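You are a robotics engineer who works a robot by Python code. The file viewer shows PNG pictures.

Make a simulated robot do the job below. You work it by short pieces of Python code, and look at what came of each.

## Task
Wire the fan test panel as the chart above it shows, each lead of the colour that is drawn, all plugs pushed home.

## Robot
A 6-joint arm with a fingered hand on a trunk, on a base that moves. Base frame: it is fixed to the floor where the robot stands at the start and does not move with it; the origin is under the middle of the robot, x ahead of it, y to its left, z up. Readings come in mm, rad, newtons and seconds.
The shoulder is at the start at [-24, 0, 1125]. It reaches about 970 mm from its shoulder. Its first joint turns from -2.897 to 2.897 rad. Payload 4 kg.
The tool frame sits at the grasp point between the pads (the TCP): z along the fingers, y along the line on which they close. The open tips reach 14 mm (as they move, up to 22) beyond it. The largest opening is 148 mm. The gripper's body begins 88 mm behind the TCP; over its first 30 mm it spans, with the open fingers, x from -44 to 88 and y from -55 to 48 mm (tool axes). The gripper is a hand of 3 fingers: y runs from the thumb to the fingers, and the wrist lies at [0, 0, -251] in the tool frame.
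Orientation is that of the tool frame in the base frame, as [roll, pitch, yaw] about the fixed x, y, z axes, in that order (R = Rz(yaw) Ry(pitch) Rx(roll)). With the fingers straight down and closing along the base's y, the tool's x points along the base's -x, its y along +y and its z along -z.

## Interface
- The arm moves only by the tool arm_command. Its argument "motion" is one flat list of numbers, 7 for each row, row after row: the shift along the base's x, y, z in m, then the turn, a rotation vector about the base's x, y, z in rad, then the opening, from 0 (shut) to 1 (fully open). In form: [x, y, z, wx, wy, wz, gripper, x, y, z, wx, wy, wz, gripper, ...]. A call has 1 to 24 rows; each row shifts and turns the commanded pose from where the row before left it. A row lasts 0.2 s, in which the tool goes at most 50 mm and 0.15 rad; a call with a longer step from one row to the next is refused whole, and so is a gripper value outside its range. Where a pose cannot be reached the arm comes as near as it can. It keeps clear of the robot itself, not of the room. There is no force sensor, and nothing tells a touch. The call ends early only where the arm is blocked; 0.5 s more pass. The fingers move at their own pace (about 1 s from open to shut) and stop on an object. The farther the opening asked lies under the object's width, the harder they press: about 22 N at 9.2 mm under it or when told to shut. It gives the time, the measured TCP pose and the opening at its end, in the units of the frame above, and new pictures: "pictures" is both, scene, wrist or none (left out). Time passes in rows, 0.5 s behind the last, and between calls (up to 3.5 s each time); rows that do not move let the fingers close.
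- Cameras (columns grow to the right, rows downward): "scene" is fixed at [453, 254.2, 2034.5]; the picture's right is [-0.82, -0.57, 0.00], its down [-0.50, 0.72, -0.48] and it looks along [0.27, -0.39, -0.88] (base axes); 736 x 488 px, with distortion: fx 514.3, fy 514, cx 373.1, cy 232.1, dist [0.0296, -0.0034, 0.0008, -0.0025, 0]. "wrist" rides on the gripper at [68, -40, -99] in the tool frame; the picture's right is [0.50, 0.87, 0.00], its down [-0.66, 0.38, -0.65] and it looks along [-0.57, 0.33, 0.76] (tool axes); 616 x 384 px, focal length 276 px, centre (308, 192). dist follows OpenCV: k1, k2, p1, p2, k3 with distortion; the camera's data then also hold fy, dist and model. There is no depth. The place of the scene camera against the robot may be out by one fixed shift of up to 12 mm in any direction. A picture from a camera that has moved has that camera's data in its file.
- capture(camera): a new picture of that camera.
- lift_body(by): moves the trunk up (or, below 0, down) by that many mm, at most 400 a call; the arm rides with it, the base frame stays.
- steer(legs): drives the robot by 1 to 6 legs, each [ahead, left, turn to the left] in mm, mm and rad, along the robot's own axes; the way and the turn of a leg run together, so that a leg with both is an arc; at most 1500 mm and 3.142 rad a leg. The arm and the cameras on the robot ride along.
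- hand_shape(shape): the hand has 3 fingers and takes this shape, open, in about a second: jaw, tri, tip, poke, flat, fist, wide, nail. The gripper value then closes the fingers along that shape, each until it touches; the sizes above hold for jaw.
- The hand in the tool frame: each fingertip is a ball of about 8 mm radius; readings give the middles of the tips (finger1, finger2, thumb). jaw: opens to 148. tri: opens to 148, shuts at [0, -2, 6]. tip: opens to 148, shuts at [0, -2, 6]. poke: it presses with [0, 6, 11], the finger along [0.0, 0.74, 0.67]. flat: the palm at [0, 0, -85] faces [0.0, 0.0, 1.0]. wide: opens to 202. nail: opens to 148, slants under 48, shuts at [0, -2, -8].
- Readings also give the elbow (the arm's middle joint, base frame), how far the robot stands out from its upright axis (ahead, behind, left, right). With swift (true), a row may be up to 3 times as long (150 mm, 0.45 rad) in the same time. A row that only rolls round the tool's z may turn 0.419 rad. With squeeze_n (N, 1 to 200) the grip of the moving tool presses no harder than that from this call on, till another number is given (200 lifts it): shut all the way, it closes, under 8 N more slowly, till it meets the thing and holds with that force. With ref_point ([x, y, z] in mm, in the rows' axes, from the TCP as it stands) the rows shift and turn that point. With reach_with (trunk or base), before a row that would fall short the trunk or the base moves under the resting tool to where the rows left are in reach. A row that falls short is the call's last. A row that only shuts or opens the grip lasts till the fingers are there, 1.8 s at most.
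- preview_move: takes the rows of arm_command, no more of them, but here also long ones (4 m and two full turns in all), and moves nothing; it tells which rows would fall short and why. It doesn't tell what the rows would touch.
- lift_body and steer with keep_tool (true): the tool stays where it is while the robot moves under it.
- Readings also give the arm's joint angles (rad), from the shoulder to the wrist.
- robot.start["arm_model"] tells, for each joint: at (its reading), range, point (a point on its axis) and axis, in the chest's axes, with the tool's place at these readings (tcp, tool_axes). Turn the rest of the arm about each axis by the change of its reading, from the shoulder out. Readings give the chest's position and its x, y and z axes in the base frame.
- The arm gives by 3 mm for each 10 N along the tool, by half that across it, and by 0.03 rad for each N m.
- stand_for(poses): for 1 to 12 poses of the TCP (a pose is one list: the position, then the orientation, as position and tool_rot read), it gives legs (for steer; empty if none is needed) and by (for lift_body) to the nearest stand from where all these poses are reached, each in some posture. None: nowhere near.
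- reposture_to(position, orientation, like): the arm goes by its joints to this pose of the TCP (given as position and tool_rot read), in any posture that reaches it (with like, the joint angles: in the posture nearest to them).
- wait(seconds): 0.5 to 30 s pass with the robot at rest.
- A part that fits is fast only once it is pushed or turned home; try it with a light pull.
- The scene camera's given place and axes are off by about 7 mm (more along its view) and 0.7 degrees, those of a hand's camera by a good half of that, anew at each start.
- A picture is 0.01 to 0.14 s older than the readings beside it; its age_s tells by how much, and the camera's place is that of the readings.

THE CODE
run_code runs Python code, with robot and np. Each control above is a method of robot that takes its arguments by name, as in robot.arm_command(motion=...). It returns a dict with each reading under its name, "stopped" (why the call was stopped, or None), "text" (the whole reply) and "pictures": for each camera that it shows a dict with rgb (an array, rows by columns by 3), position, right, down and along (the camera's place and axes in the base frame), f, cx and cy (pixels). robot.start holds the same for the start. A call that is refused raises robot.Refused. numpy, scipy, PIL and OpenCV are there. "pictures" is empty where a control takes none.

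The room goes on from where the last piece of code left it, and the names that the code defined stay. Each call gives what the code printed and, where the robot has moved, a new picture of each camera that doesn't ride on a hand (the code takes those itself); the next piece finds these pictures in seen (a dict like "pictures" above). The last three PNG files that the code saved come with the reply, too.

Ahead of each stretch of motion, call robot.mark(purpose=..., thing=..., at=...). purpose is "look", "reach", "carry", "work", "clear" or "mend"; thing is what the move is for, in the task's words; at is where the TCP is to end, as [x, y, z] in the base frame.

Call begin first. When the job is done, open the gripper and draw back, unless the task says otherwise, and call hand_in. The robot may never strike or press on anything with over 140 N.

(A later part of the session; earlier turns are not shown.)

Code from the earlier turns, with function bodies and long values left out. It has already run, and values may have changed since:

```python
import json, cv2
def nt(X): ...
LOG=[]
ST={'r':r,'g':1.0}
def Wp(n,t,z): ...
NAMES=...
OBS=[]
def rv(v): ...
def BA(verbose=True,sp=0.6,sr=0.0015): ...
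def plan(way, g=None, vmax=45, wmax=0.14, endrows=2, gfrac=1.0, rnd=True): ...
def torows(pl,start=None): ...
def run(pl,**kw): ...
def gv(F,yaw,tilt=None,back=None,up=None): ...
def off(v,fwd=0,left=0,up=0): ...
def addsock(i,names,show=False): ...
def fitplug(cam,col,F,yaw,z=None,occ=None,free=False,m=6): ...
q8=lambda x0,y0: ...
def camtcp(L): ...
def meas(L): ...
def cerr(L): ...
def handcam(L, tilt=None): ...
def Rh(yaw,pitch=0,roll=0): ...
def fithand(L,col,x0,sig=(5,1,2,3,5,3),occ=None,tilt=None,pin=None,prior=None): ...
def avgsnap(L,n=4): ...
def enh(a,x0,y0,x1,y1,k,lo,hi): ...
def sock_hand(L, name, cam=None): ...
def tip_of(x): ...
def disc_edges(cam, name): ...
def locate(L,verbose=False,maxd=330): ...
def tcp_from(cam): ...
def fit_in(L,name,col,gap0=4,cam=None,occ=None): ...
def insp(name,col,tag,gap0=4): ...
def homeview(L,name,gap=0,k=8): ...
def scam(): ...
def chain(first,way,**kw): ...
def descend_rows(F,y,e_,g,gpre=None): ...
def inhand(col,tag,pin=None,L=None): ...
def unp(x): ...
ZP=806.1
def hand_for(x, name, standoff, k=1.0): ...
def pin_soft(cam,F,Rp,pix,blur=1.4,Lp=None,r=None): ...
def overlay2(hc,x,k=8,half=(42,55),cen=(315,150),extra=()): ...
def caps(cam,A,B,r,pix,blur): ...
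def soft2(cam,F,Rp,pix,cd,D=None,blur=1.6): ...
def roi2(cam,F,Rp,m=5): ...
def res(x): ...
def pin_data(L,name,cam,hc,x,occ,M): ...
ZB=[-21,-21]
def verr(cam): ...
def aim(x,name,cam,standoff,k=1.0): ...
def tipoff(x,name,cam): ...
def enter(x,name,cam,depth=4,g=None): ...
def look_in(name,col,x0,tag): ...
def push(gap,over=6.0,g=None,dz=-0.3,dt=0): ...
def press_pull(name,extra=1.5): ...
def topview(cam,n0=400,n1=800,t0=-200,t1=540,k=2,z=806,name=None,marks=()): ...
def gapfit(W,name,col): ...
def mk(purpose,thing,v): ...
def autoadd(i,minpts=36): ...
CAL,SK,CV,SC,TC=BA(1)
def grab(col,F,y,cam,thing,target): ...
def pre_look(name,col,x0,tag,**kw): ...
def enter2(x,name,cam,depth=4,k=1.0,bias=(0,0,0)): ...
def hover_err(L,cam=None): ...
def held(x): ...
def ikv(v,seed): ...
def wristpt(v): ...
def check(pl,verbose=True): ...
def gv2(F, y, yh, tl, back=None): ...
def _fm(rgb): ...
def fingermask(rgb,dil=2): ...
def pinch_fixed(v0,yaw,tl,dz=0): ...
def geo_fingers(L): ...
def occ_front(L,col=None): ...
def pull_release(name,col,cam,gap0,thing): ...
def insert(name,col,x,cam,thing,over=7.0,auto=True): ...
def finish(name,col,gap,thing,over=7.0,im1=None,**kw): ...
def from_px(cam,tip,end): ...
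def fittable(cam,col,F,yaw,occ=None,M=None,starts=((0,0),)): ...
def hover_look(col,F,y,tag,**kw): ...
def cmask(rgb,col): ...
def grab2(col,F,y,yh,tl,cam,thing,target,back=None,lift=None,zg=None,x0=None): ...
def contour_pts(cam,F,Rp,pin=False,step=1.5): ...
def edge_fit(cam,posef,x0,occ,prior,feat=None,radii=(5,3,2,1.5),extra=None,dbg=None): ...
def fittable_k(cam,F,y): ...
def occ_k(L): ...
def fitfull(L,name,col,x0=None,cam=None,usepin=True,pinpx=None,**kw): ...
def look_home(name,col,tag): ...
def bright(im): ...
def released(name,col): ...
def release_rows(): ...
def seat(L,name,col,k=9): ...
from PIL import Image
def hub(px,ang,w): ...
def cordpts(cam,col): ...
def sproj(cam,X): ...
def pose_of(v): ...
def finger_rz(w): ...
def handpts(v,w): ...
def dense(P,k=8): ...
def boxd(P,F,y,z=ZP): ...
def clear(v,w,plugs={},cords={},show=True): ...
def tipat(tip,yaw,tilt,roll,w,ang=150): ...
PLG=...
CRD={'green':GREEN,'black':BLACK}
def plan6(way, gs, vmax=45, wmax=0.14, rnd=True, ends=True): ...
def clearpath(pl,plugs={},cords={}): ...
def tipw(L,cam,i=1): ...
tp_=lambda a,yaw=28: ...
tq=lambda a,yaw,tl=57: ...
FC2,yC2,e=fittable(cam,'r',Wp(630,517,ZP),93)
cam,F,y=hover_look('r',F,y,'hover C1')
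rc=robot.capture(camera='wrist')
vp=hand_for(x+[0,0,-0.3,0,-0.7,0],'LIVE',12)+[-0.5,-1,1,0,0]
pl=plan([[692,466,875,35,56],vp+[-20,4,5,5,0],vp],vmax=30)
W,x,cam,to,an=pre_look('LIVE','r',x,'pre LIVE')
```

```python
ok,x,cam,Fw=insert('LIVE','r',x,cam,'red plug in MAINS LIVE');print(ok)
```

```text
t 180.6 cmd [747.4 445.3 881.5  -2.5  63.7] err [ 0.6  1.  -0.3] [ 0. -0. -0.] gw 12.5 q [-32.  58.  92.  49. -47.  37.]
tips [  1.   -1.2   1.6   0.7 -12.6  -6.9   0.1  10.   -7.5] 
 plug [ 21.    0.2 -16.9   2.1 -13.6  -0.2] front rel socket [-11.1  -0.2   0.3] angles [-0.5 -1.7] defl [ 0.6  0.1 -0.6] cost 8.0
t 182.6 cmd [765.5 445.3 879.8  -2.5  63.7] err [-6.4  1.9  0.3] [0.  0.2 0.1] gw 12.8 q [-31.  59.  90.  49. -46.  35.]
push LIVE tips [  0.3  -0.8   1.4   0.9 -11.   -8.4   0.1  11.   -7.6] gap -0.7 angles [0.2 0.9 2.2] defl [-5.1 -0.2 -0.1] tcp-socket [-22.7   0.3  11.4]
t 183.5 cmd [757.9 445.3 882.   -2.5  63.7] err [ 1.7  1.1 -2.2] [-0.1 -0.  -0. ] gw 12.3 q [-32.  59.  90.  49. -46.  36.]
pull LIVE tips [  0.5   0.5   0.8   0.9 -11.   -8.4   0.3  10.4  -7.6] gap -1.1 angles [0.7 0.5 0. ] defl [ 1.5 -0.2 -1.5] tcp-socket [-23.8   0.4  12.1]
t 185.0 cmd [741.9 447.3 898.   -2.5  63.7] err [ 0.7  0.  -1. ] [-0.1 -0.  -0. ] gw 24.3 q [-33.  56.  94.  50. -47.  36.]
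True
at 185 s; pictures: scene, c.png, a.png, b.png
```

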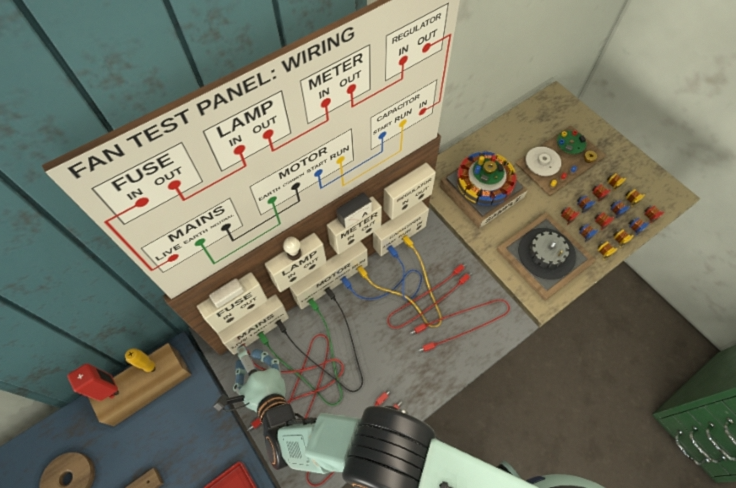

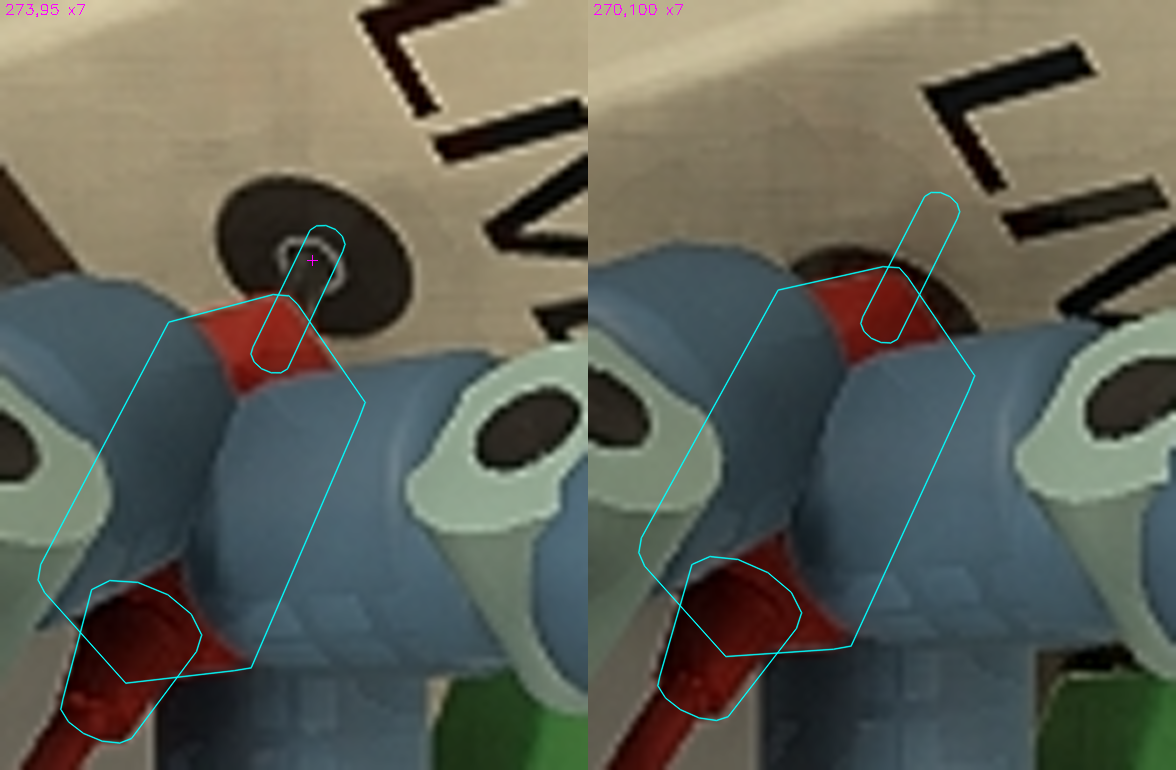

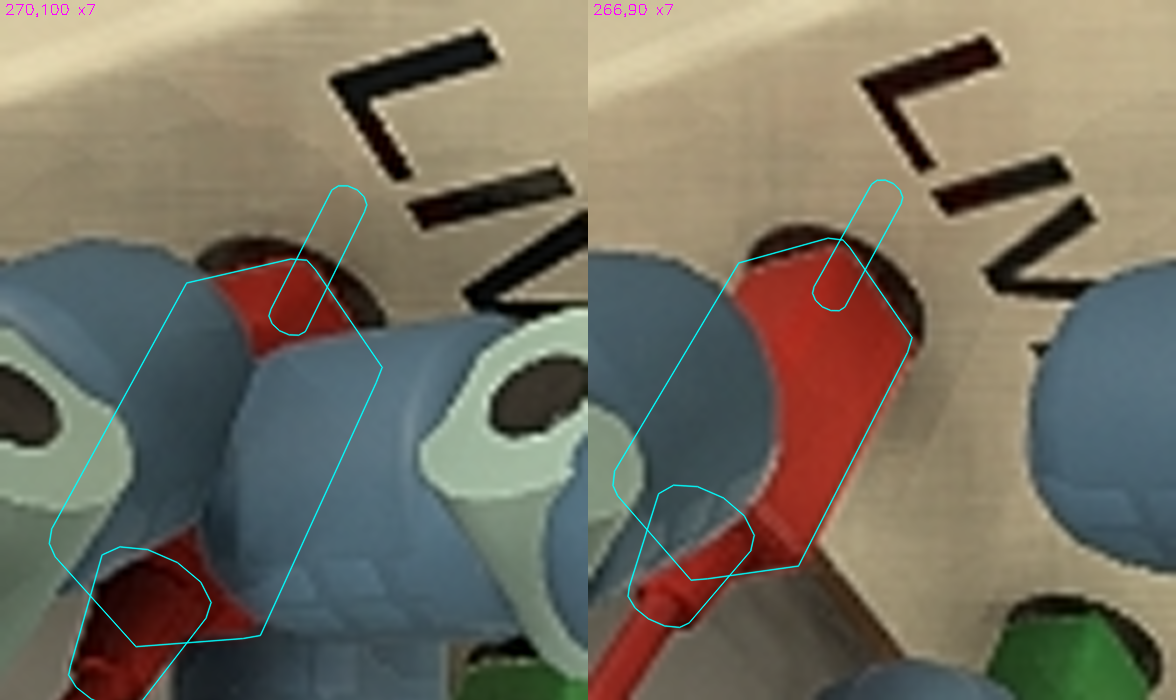

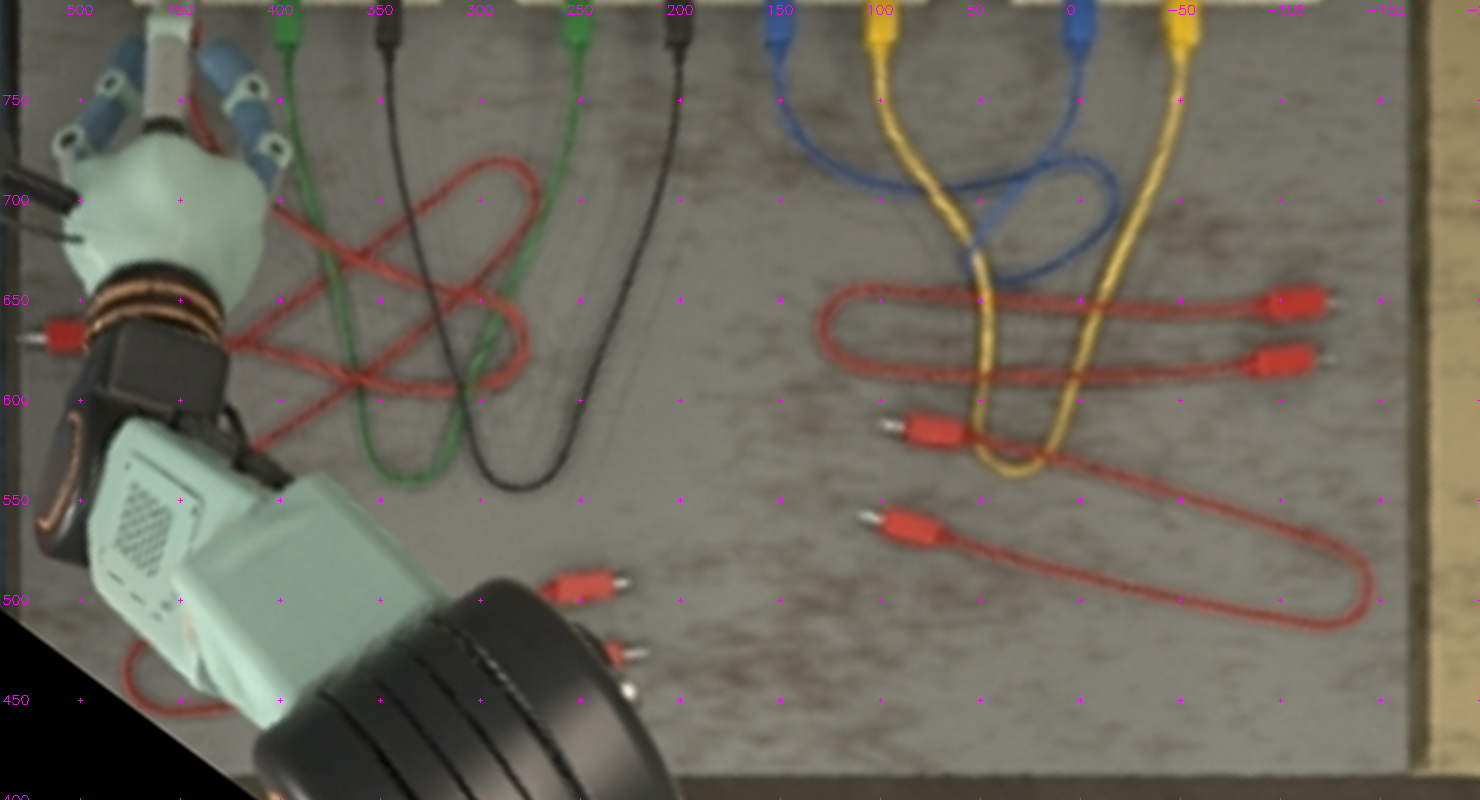

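```python
iH=[i for i,L in enumerate(LOG) if L['tag']=='lift'][-1]
for i in (iH-2,iH):
    c=locate(LOG[i]);a=fittable(c,'r',Wp(583,487,ZP),122);b=fittable(c,'r',FC2,yC2);print(LOG[i]['tag'],nt(a[0]),a[1:],nt(b[0]),b[1:])
PLG['B1']=(nt(a[0])[:2],a[1]);PLG['C2']=(nt(b[0])[:2],b[1]);PLG.pop('C1',None);PLG['LIVE']=((783.6,444.7),0,868.4)
CRD['live']=dense([[745,444.7,868],[733,441,864],[716,428,853],[700,405,835],[682,378,818],[670,355,812]])
F,y=b[0],b[1]
for yh in (y-8,y,y+8):
    for w in (25,21): vg=gv2(F,y,yh,52);print(yh,w);clear(vg,w,PLG,CRD)
vp=hand_for(np.array([22,0.2,-16,2,-11,0]),'FIN',12);print(vp)
s0=ST['cmd'].copy();ST['cmd']=off(gv2(F,y,y,52),0,0,23)
pl=plan([[635,470,930,60,56],[690,440,1040,8,62],vp],vmax=35);check(pl);ST['cmd']=s0
print(ZB)
```

```text
hover C1 [576.  487.4 806.1] (np.float64(128.6250246479886), np.float64(0.050751986835667375)) [630.1 517.4 806.1] (np.float64(92.63830643791913), np.float64(0.062371884595546906))
lift [577.7 486.9 806.1] (np.float64(128.87433893285532), np.float64(0.06462640785951859)) [631.5 516.8 806.1] (np.float64(92.59759677064936), np.float64(0.0718998673956938))
84.59759677064936 25
{'bench': (-0.8, 'f2'), 'panel': (101.9, 'f2'), 'C2': (2.7, 'f2'), 'B1': (-6.0, 'th'), 'B2': (14.2, 'th'), 'EARTH': (82.0, 'palm'), 'NEU': (91.5, 'palm'), 'LIVE': (81.9, 'f2'), 'green': (40.7, 'palm'), 'black': (51.3, 'palm'), 'live': (32.1, 'f2')}
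84.59759677064936 21
{'bench': (0.0, 'f2'), 'panel': (103.0, 'f2'), 'C2': (1.0, 'f2'), 'B1': (-5.4, 'th'), 'B2': (15.4, 'th'), 'EARTH': (82.0, 'palm'), 'NEU': (91.5, 'palm'), 'LIVE': (82.7, 'f2'), 'green': (40.7, 'palm'), 'black': (51.3, 'palm'), 'live': (32.8, 'f2')}
92.59759677064936 25
{'bench': (-0.8, 'f2'), 'panel': (82.1, 'wr'), 'C2': (3.1, 'th'), 'B1': (-5.9, 'th'), 'B2': (16.5, 'th'), 'EARTH': (69.8, 'palm'), 'NEU': (80.1, 'palm'), 'LIVE': (74.0, 'palm'), 'green': (31.4, 'palm'), 'black': (45.0, 'palm'), 'live': (27.0, 'f2')}
92.59759677064936 21
{'bench': (0.0, 'f2'), 'panel': (82.1, 'wr'), 'C2': (1.3, 'f2'), 'B1': (-4.2, 'th'), 'B2': (17.7, 'th'), 'EARTH': (69.8, 'palm'), 'NEU': (80.1, 'palm'), 'LIVE': (74.0, 'palm'), 'green': (31.4, 'palm'), 'black': (45.0, 'palm'), 'live': (27.6, 'f2')}
100.59759677064936 25
{'bench': (-0.8, 'f2'), 'panel': (54.7, 'wr'), 'C2': (2.7, 'th'), 'B1': (-1.9, 'th'), 'B2': (21.4, 'th'), 'EARTH': (57.7, 'palm'), 'NEU': (69.6, 'palm'), 'LIVE': (61.9, 'palm'), 'green': (22.6, 'palm'), 'black': (40.1, 'palm'), 'live': (21.4, 'palm')}
100.59759677064936 21
{'bench': (0.0, 'f2'), 'panel': (54.7, 'wr'), 'C2': (1.0, 'th'), 'B1': (-0.8, 'th'), 'B2': (22.5, 'th'), 'EARTH': (57.7, 'palm'), 'NEU': (69.6, 'palm'), 'LIVE': (61.9, 'palm'), 'green': (22.6, 'palm'), 'black': (40.1, 'palm'), 'live': (21.4, 'palm')}
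[ 732.5  431.5 1039.6   -2.    63. ]
rows 13 max ik err 0.0 wrist n 690 cam n 669 q min [-32.  31.  88. -99. -49.  23.] max [-12.  57. 118.  59. -35.  98.] max step [ 3.  5.  8. 17.  3.  9.]
[-21, -21]
at 185 s; pictures: none, as the robot has not moved
```

```python
yh=y+9.5;vg=gv2(F,y,yh,52,back=21.5);vh=off(vg,-8,6,28)
pl=plan([[700,455,925,10,58],[640,478,885,80,53],vh],g=24/148,vmax=40);assert check(pl);clearpath(pl,PLG,CRD)
mk('reach','red lead, second plug',vg);run(pl)
cam,F,y=hover_look('r',F,y,'hover C2 b')
a=fittable(cam,'r',Wp(577.7,487,ZP),129);print(nt(a[0]),a[1:]);PLG['B1']=(nt(a[0])[:2],a[1]);PLG['C2']=(nt(F)[:2],y);clear(gv2(F,y,y+9.5,52,back=21.5),24,PLG,CRD)
```

```text
rows 15 max ik err 0.0 wrist n 733 cam n 661 q min [ -32.   44.   75. -115.  -59.   39.] max [-11.  62. 111.  45. -37. 104.] max step [ 3.  4.  7. 14.  5.  6.]
{'bench': (27.4, 'f2', 14), 'panel': (23.5, 'f1', 0), 'C2': (15.3, 'f2', 14), 'B1': (18.2, 'th', 14), 'B2': (36.9, 'th', 14), 'EARTH': (27.4, 'f2', 0), 'NEU': (67.0, 'f2', 0), 'LIVE': (16.0, 'f2', 0), 'green': (28.9, 'f2', 0), 'black': (51.9, 'palm', 14), 'live': (16.0, 'f2', 0)}
t 188.5 cmd [628.3 486.3 846.8 102.1  52. ] err [ 2.3  2.  -3. ] [ 0.2  0.  -0.1] gw 25.1 q [ -11.   63.   75. -115.  -59.  104.]
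plug [631.7 519.5 806.1] 93.8 rms 0.261
[577.9 488.7 806.1] (np.float64(129.14832183835082), np.float64(0.10398538652748945))
{'bench': (-0.6, 'f2'), 'panel': (44.9, 'wr'), 'C2': (2.2, 'th'), 'B1': (-0.3, 'th'), 'B2': (25.0, 'th'), 'EARTH': (53.4, 'palm'), 'NEU': (67.6, 'palm'), 'LIVE': (56.2, 'palm'), 'green': (20.7, 'palm'), 'black': (41.4, 'palm'), 'live': (17.9, 'palm')}
at 188 s; pictures: scene, a.png
```

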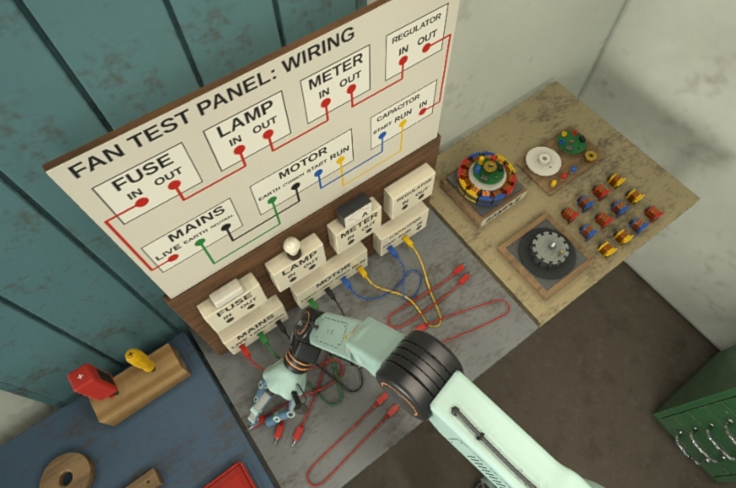

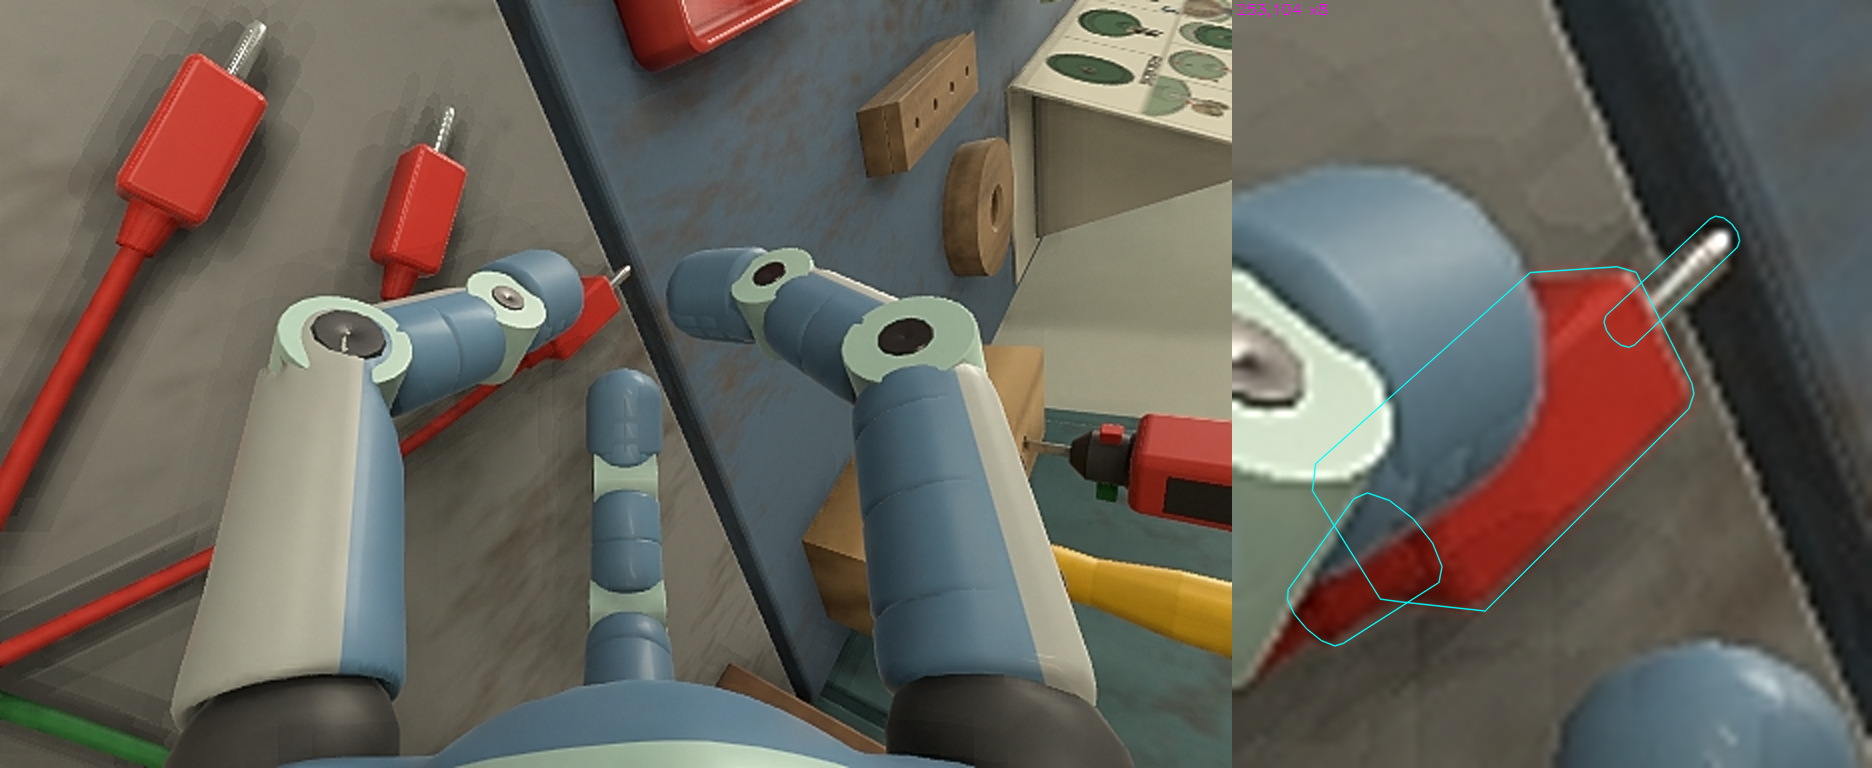

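```python
F2_,y2_,e,n_=fittable_k(cam,F,y);print(nt(F2_),y2_,e,n_)
if e<0.5 and np.linalg.norm(F2_-F)<2.5: F,y=F2_,y2_
x=grab2('r',F,y,y+9,52,cam,'red lead to FUSE IN','FIN',back=21.5,lift=[0,0,0,-5,0],zg=818.6,x0=[22.5,0,-14,1,-7,0]);print(held(x))
vp=hand_for(x+[0,0,-0.3,0,-0.3,0],'FIN',12.5)+[-0.5,-1,1,0,0];print(vp)
pl=plan([[635,470,930,60,56],[690,438,1040,8,vp[4]],vp],vmax=35);print(check(pl));clearpath(pl,{k:PLG[k] for k in('EARTH','NEU','LIVE')},CRD)
```

```text
[631.9 519.4 806.1] 95.02874773876133 0.5779463477408966 27
hover err [ 1.5  1.  -1.4  0.   0. ]
rows 7 max ik err 0.0 wrist n 739 cam n 559 q min [ -12.   63.   71. -116.  -59.  104.] max [ -12.   67.   74. -115.  -59.  105.] max step [0. 2. 2. 0. 0. 0.]
t 190.7 cmd [631.6 497.  820.  102.8  52. ] err [ 2.3  0.6 -1.2] [ 0.2 -0.1 -0.3] gw 12.6 q [ -12.   67.   70. -115.  -59.  104.]
closed tips [  6.7  -0.1   4.8   1.2 -13.5  -7.6  -0.6  11.2  -7.4]
t 192.0 cmd [632.  495.1 843.   97.8  52. ] err [-0.4  2.5 -1.7] [ 0.3 -0.1  0.2] gw 11.6 q [ -12.   62.   77. -111.  -56.  103.]
tips [  3.3   0.3   1.6   1.2 -13.5  -7.6   0.4   9.8  -7.8] 
 plug [ 20.5  -1.8 -14.5  -2.   -8.9  -0.1] cost 6.2
True
[ 733.5  430.8 1040.4    2.    61.2]
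rows 14 max ik err 0.0 wrist n 708 cam n 667 q min [ -31.   31.   83. -106.  -53.   24.] max [-12.  59. 118.  54. -34. 101.] max step [ 3.  4.  8. 16.  4. 10.]
True
{'bench': (31.1, 'f2', 0), 'panel': (32.0, 'f1', 13), 'EARTH': (70.6, 'palm', 0), 'NEU': (80.9, 'palm', 0), 'LIVE': (71.4, 'f2', 0), 'green': (45.0, 'palm', 0), 'black': (57.6, 'palm', 0), 'live': (34.7, 'f2', 0)}
at 192 s; pictures: scene, b.png
```

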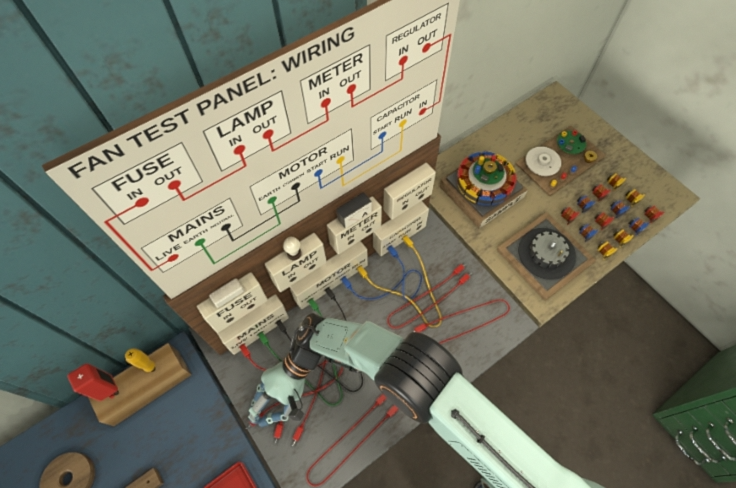

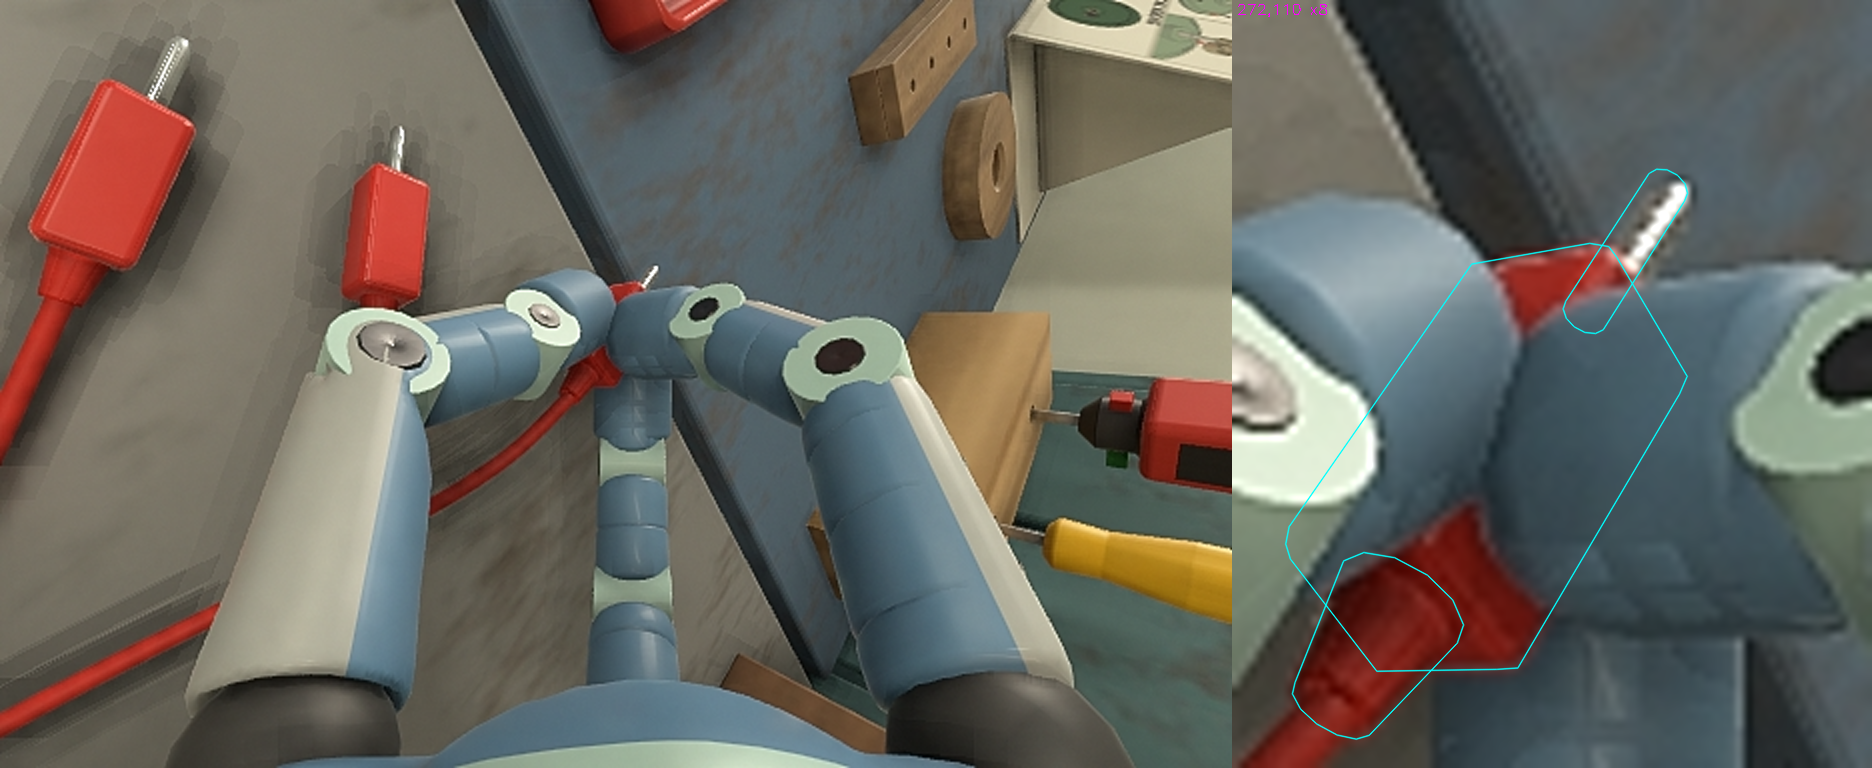

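```python
run(pl);W,x,cam,to,an=pre_look('FIN','r',x,'pre FIN');topview(scam(),name='b.png')
```

```text
t 195.3 cmd [ 733.5  430.8 1040.4    2.    61.2] err [-0.9 -0.2 -1. ] [0.  0.1 0.3] gw 11.8 q [-31.  35. 104.  54. -35.  25.]
tips [  3.1  -0.6   1.5   1.  -11.9  -8.2   0.4   9.8  -7.8] 
 plug [ 20.7  -1.  -14.1  -1.2  -6.9   0.7] cost 12.2 pin used True {'NEU': 21, 'FIN': 48, 'LIN': 27} 
 tip rel socket [-13.4  -0.1   1.3] angles [1.  2.3]
at 198 s; pictures: scene, a.png, b.png
```

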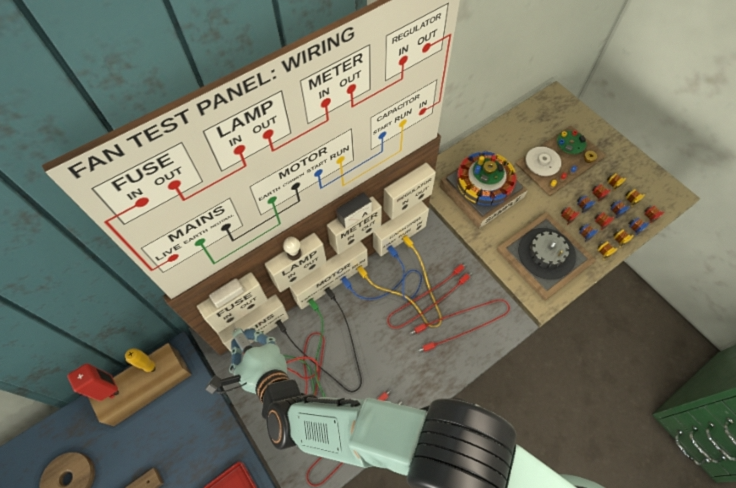

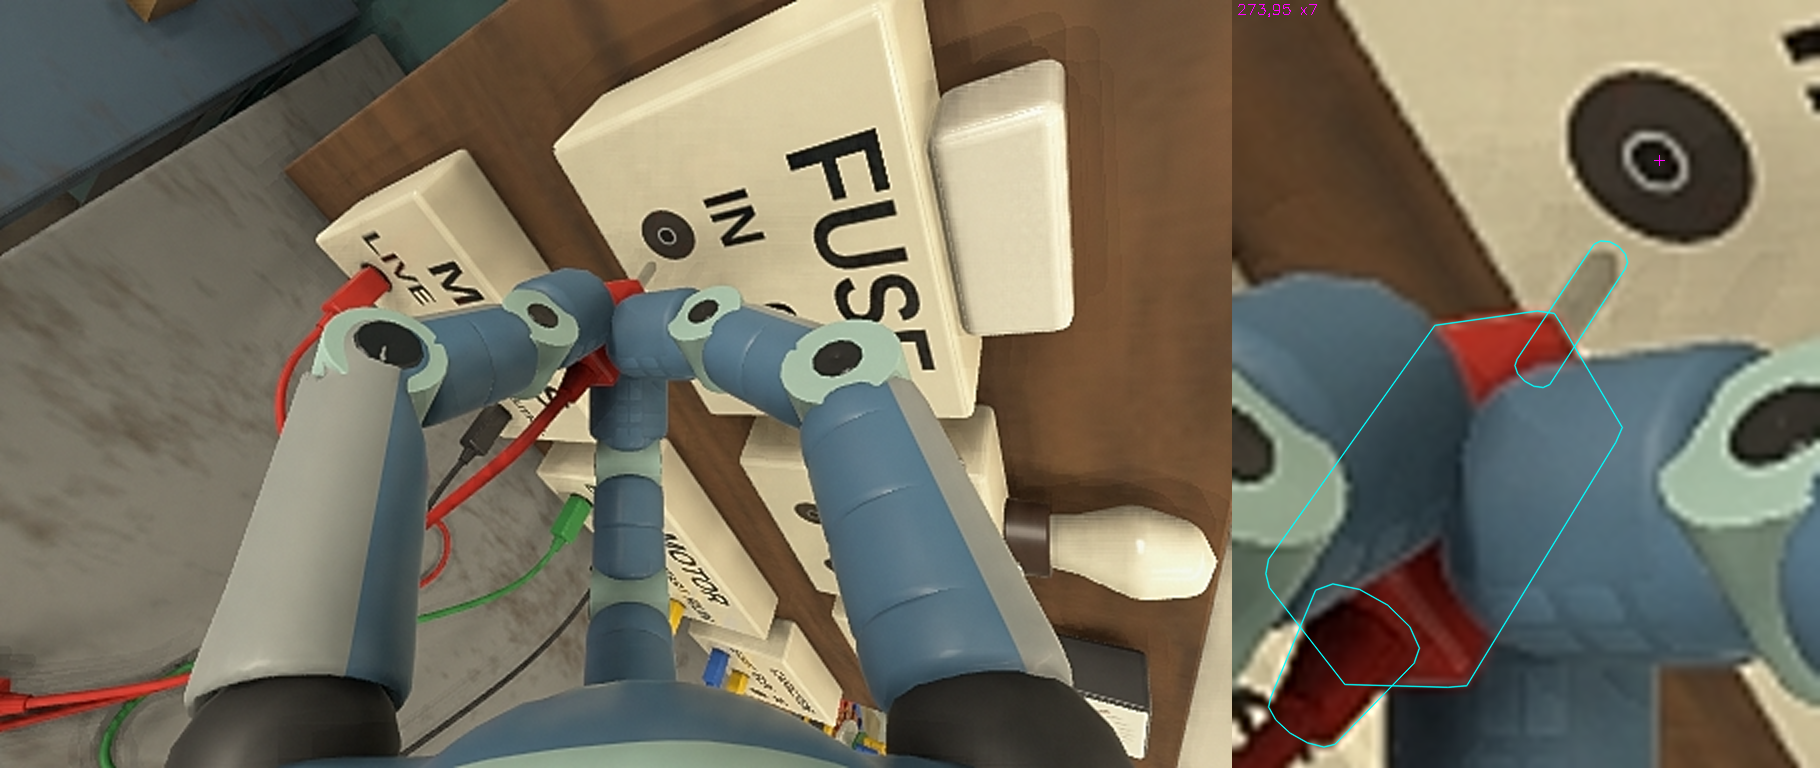

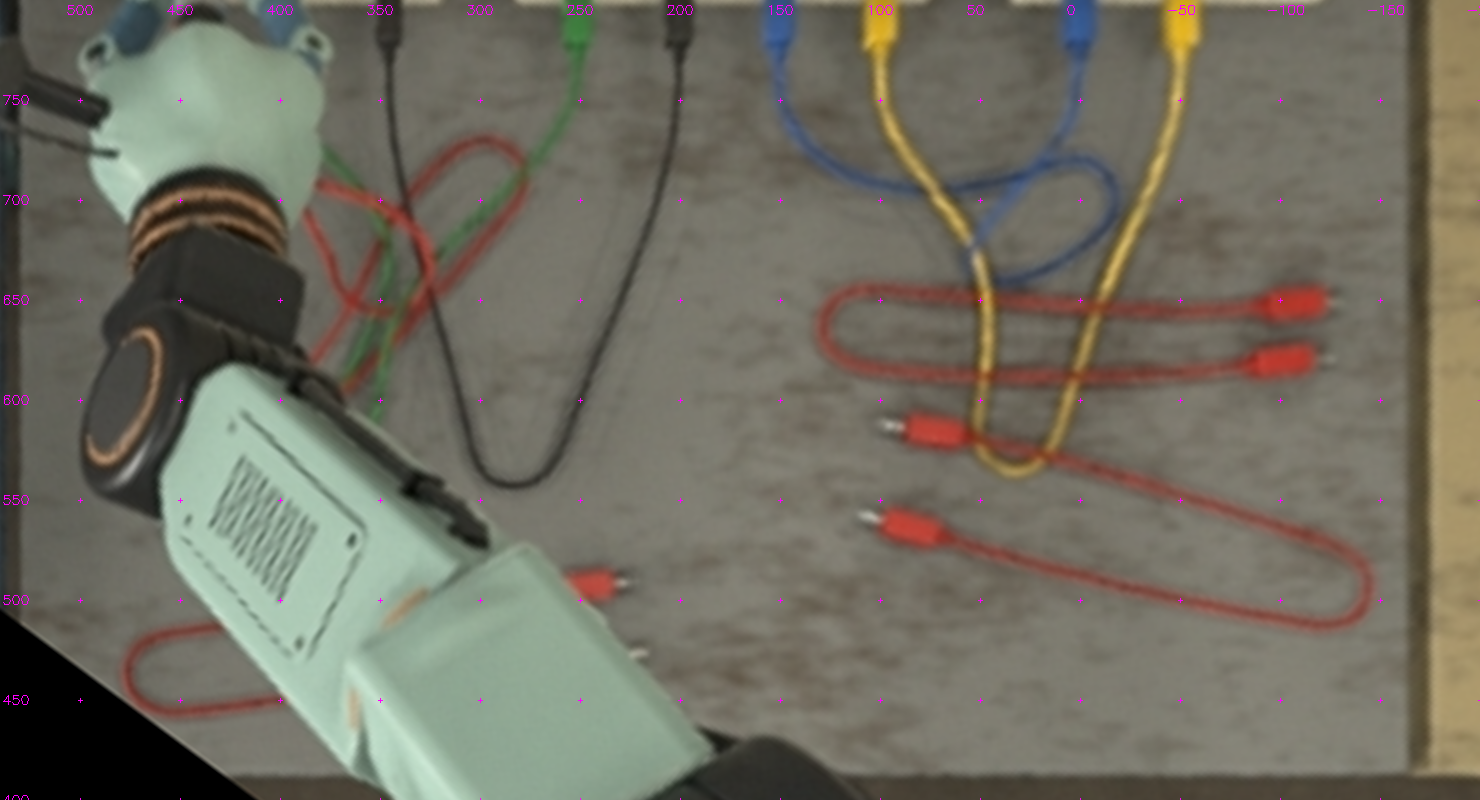

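```python
ok,x,cam,Fw=insert('FIN','r',x,cam,'red plug in FUSE IN');print(ok)
```

```text
t 199.3 cmd [ 751.7  431.4 1040.6    1.2   58.9] err [ 0.   0.8 -1.8] [-0.2 -0.1  0.1] gw 11.9 q [-30.  36.  99.  61. -32.  17.]
tips [  4.1   0.4   1.2   0.  -12.6  -7.9   0.4   9.8  -7.8] 
 plug [ 20.6  -1.6 -13.8  -2.1  -6.6   0.3] front rel socket [-9.7 -0.1 -0.2] angles [-0.8  0.6] defl [-0.4  0.5 -1.6] cost 8.3
t 202.1 cmd [ 768.4  431.4 1038.9    1.2   58.9] err [-5.8  1.3  0.1] [-0.1 -0.1  0. ] gw 13.3 q [-29.  37.  96.  62. -30.  15.]
push FIN tips [  1.3  -0.    1.    0.  -11.8  -7.9  -0.7   9.6  -7.1] gap -1.3 angles [0.6 2.6 0.2] defl [-5.9  0.3  0.7] tcp-socket [-20.6   0.9  11.5]
t 203.0 cmd [ 760.   431.4 1041.1    1.2   58.9] err [ 0.9  0.8 -1. ] [-0.2 -0.3 -0.1] gw 12.9 q [-29.  37.  97.  62. -31.  16.]
pull FIN tips [  1.5   0.7   1.3   0.4 -11.   -7.4  -0.7   9.6  -7.1] gap -1.3 angles [1.5 3.1 0.7] defl [ 1.5  0.2 -1.4] tcp-socket [-21.6   0.8  11.6]
t 204.5 cmd [ 744.   433.4 1057.1    1.2   58.9] err [ 0.3  2.  -2.2] [-0.1 -0.2  0.1] gw 25.6 q [-31.  34. 100.  64. -31.  14.]
True
at 205 s; pictures: scene, c.png, a.png, b.png
```

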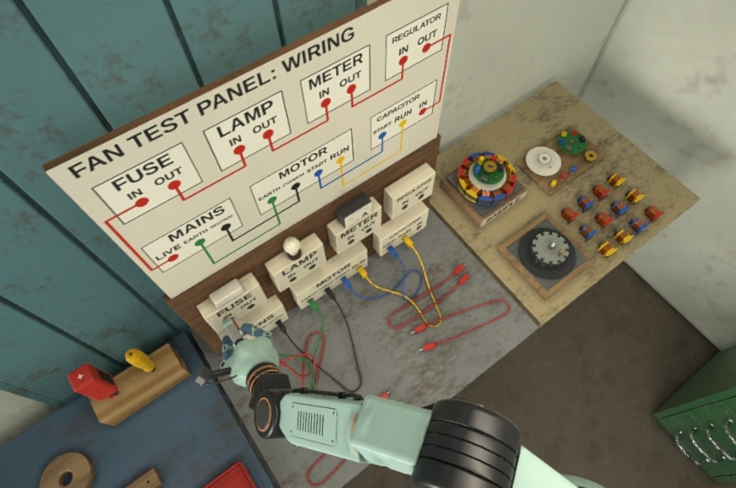

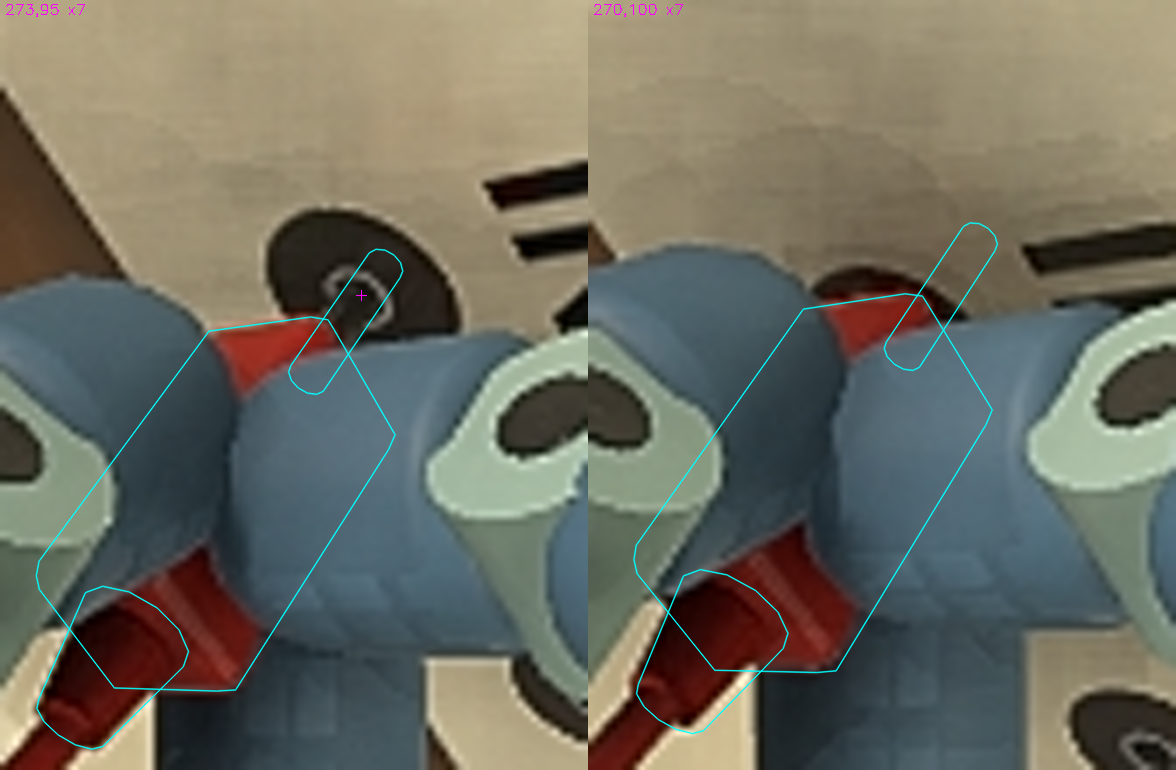

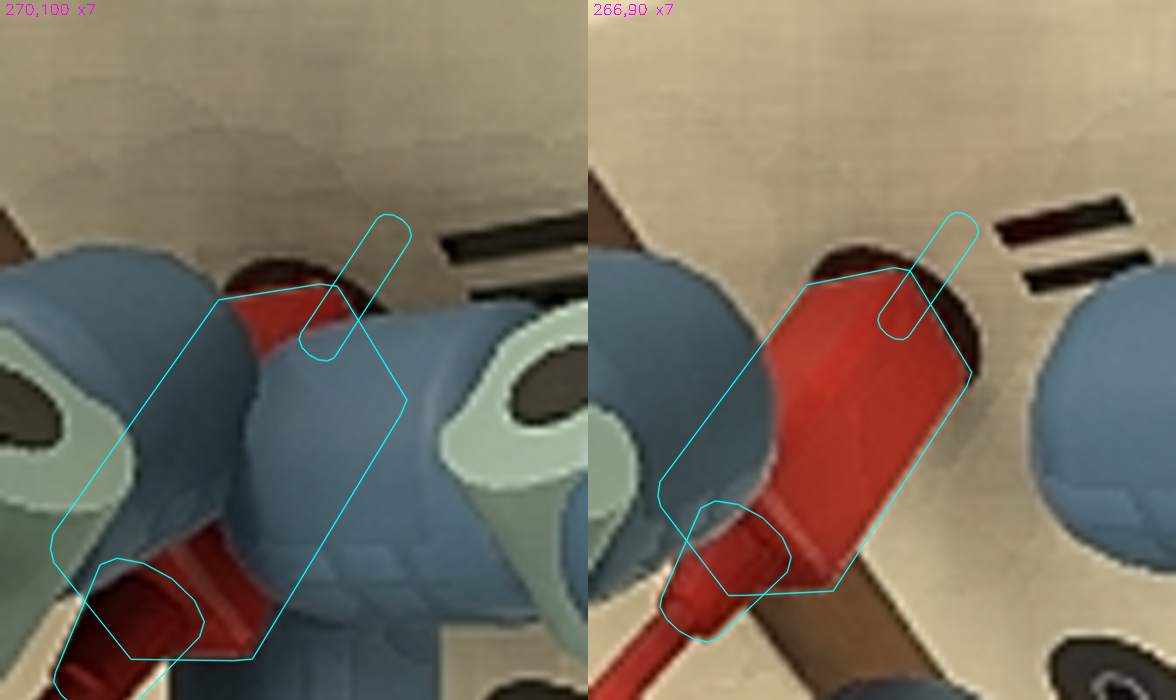

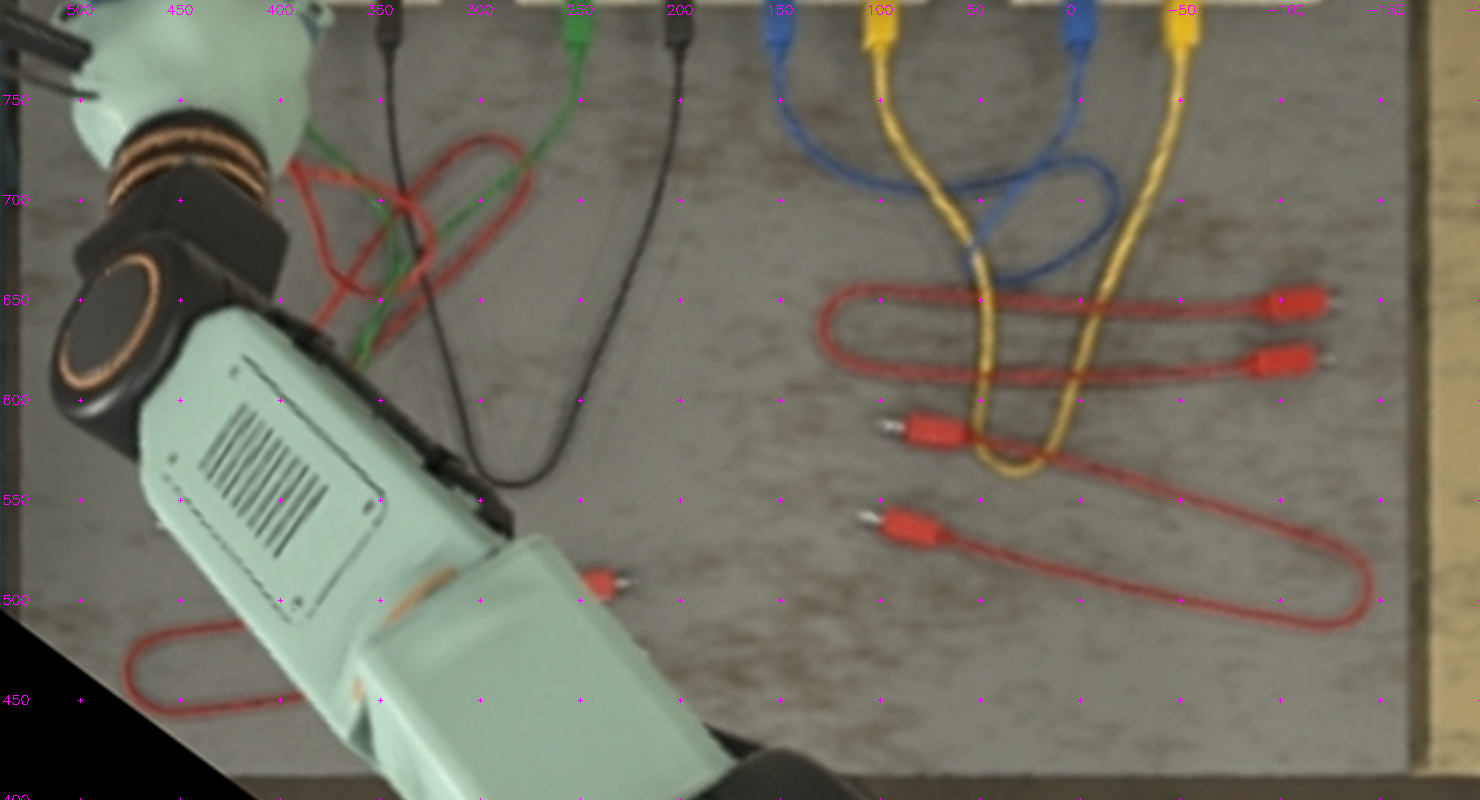

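```python
n0=len(OBS)
for i,L in enumerate(LOG):
    if L['tag'] in('pre FIN','in FIN','released FIN','pre LIVE','hover rake'): autoadd(i)
print([(o[0],o[1]) for o in OBS[n0:]])
SKold=dict(SK);CAL,SK,CV,SC,TC=BA(1)
for k in NAMES: print(k,nt(SK[k]),nt(SK[k]-SKold[k]))
W=LOG[-1];cam=locate(W,True)
Image.fromarray(cv2.resize(W['rgb'],None,fx=2.5,fy=2.5,interpolation=cv2.INTER_CUBIC)).save('a.png')
topview(cam,n0=480,n1=780,t0=250,t1=560,k=3,name='b.png')
```

```text
[(87, 'LIVE'), (87, 'NEU'), (98, 'LIVE'), (106, 'FIN'), (107, 'NEU'), (107, 'LIN'), (110, 'FOUT'), (110, 'LIN'), (110, 'LOUT')]
he [-2.5  3.  -3.6  1.6  3.5  5.1] +- [0.3 0.5 0.6 1.1 0.9 1.3]
sc [-1.6  5.9  2.7 -7.3  3.9  8.9] +- [2.8 2.9 2.  2.2 2.5 1.9]
n 783.52 +- 0.5
yaw 1.51 +- 1.69
zl 868.61 +- 0.59
zu 1028.46 +- 0.58
zp 806.36 +- 0.79
t [445.1 396.9 349.  259.2 211.1 163.2 115.2  20.8 -27.1 -76.2 431.1 383.5 281.7 233.4 131.4  83.5 -19.  -66.9] +- 
cost 36.70237029876013 326 []
LIVE [783.1 445.1 868.6] [0.  0.4 0.2]
EARTH [783.2 396.9 868.6] [-0.   0.3  0.2]
NEU [783.2 349.  868.6] [-0.   0.2  0.2]
MEARTH [783.4 259.2 868.6] [-0.1  0.2  0.2]
MCOM [783.5 211.1 868.6] [-0.1  0.1  0.2]
MSTART [783.5 163.2 868.6] [-0.1  0.1  0.2]
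MRUN [783.6 115.2 868.6] [-0.1  0.1  0.2]
CSTART [783.7  20.8 868.6] [-0.2  0.1  0.2]
CRUN [783.8 -27.2 868.6] [-0.2  0.1  0.2]
CIN [783.9 -76.2 868.6] [-0.2 -0.1  0.2]
FIN [ 783.1  431.1 1028.5] [-0.   0.3  0.3]
FOUT [ 783.2  383.5 1028.5] [-0.   0.7  0.3]
LIN [ 783.3  281.7 1028.5] [-0.1  0.3  0.3]
LOUT [ 783.4  233.4 1028.5] [-0.1  0.7  0.3]
METIN [ 783.6  131.4 1028.5] [-0.1  0.1  0.3]
METOUT [ 783.6   83.5 1028.5] [-0.1  0.1  0.3]
RIN [ 783.8  -19.  1028.5] [-0.2  0.1  0.3]
ROUT [ 783.9  -66.9 1028.5] [-0.2  0.1  0.3]
  locate {'FOUT': 48, 'LIN': 48, 'LOUT': 48} [-0.1 -0.3  0.5] [-0.6  0.3  0.2]
at 205 s; pictures: a.png, b.png
```

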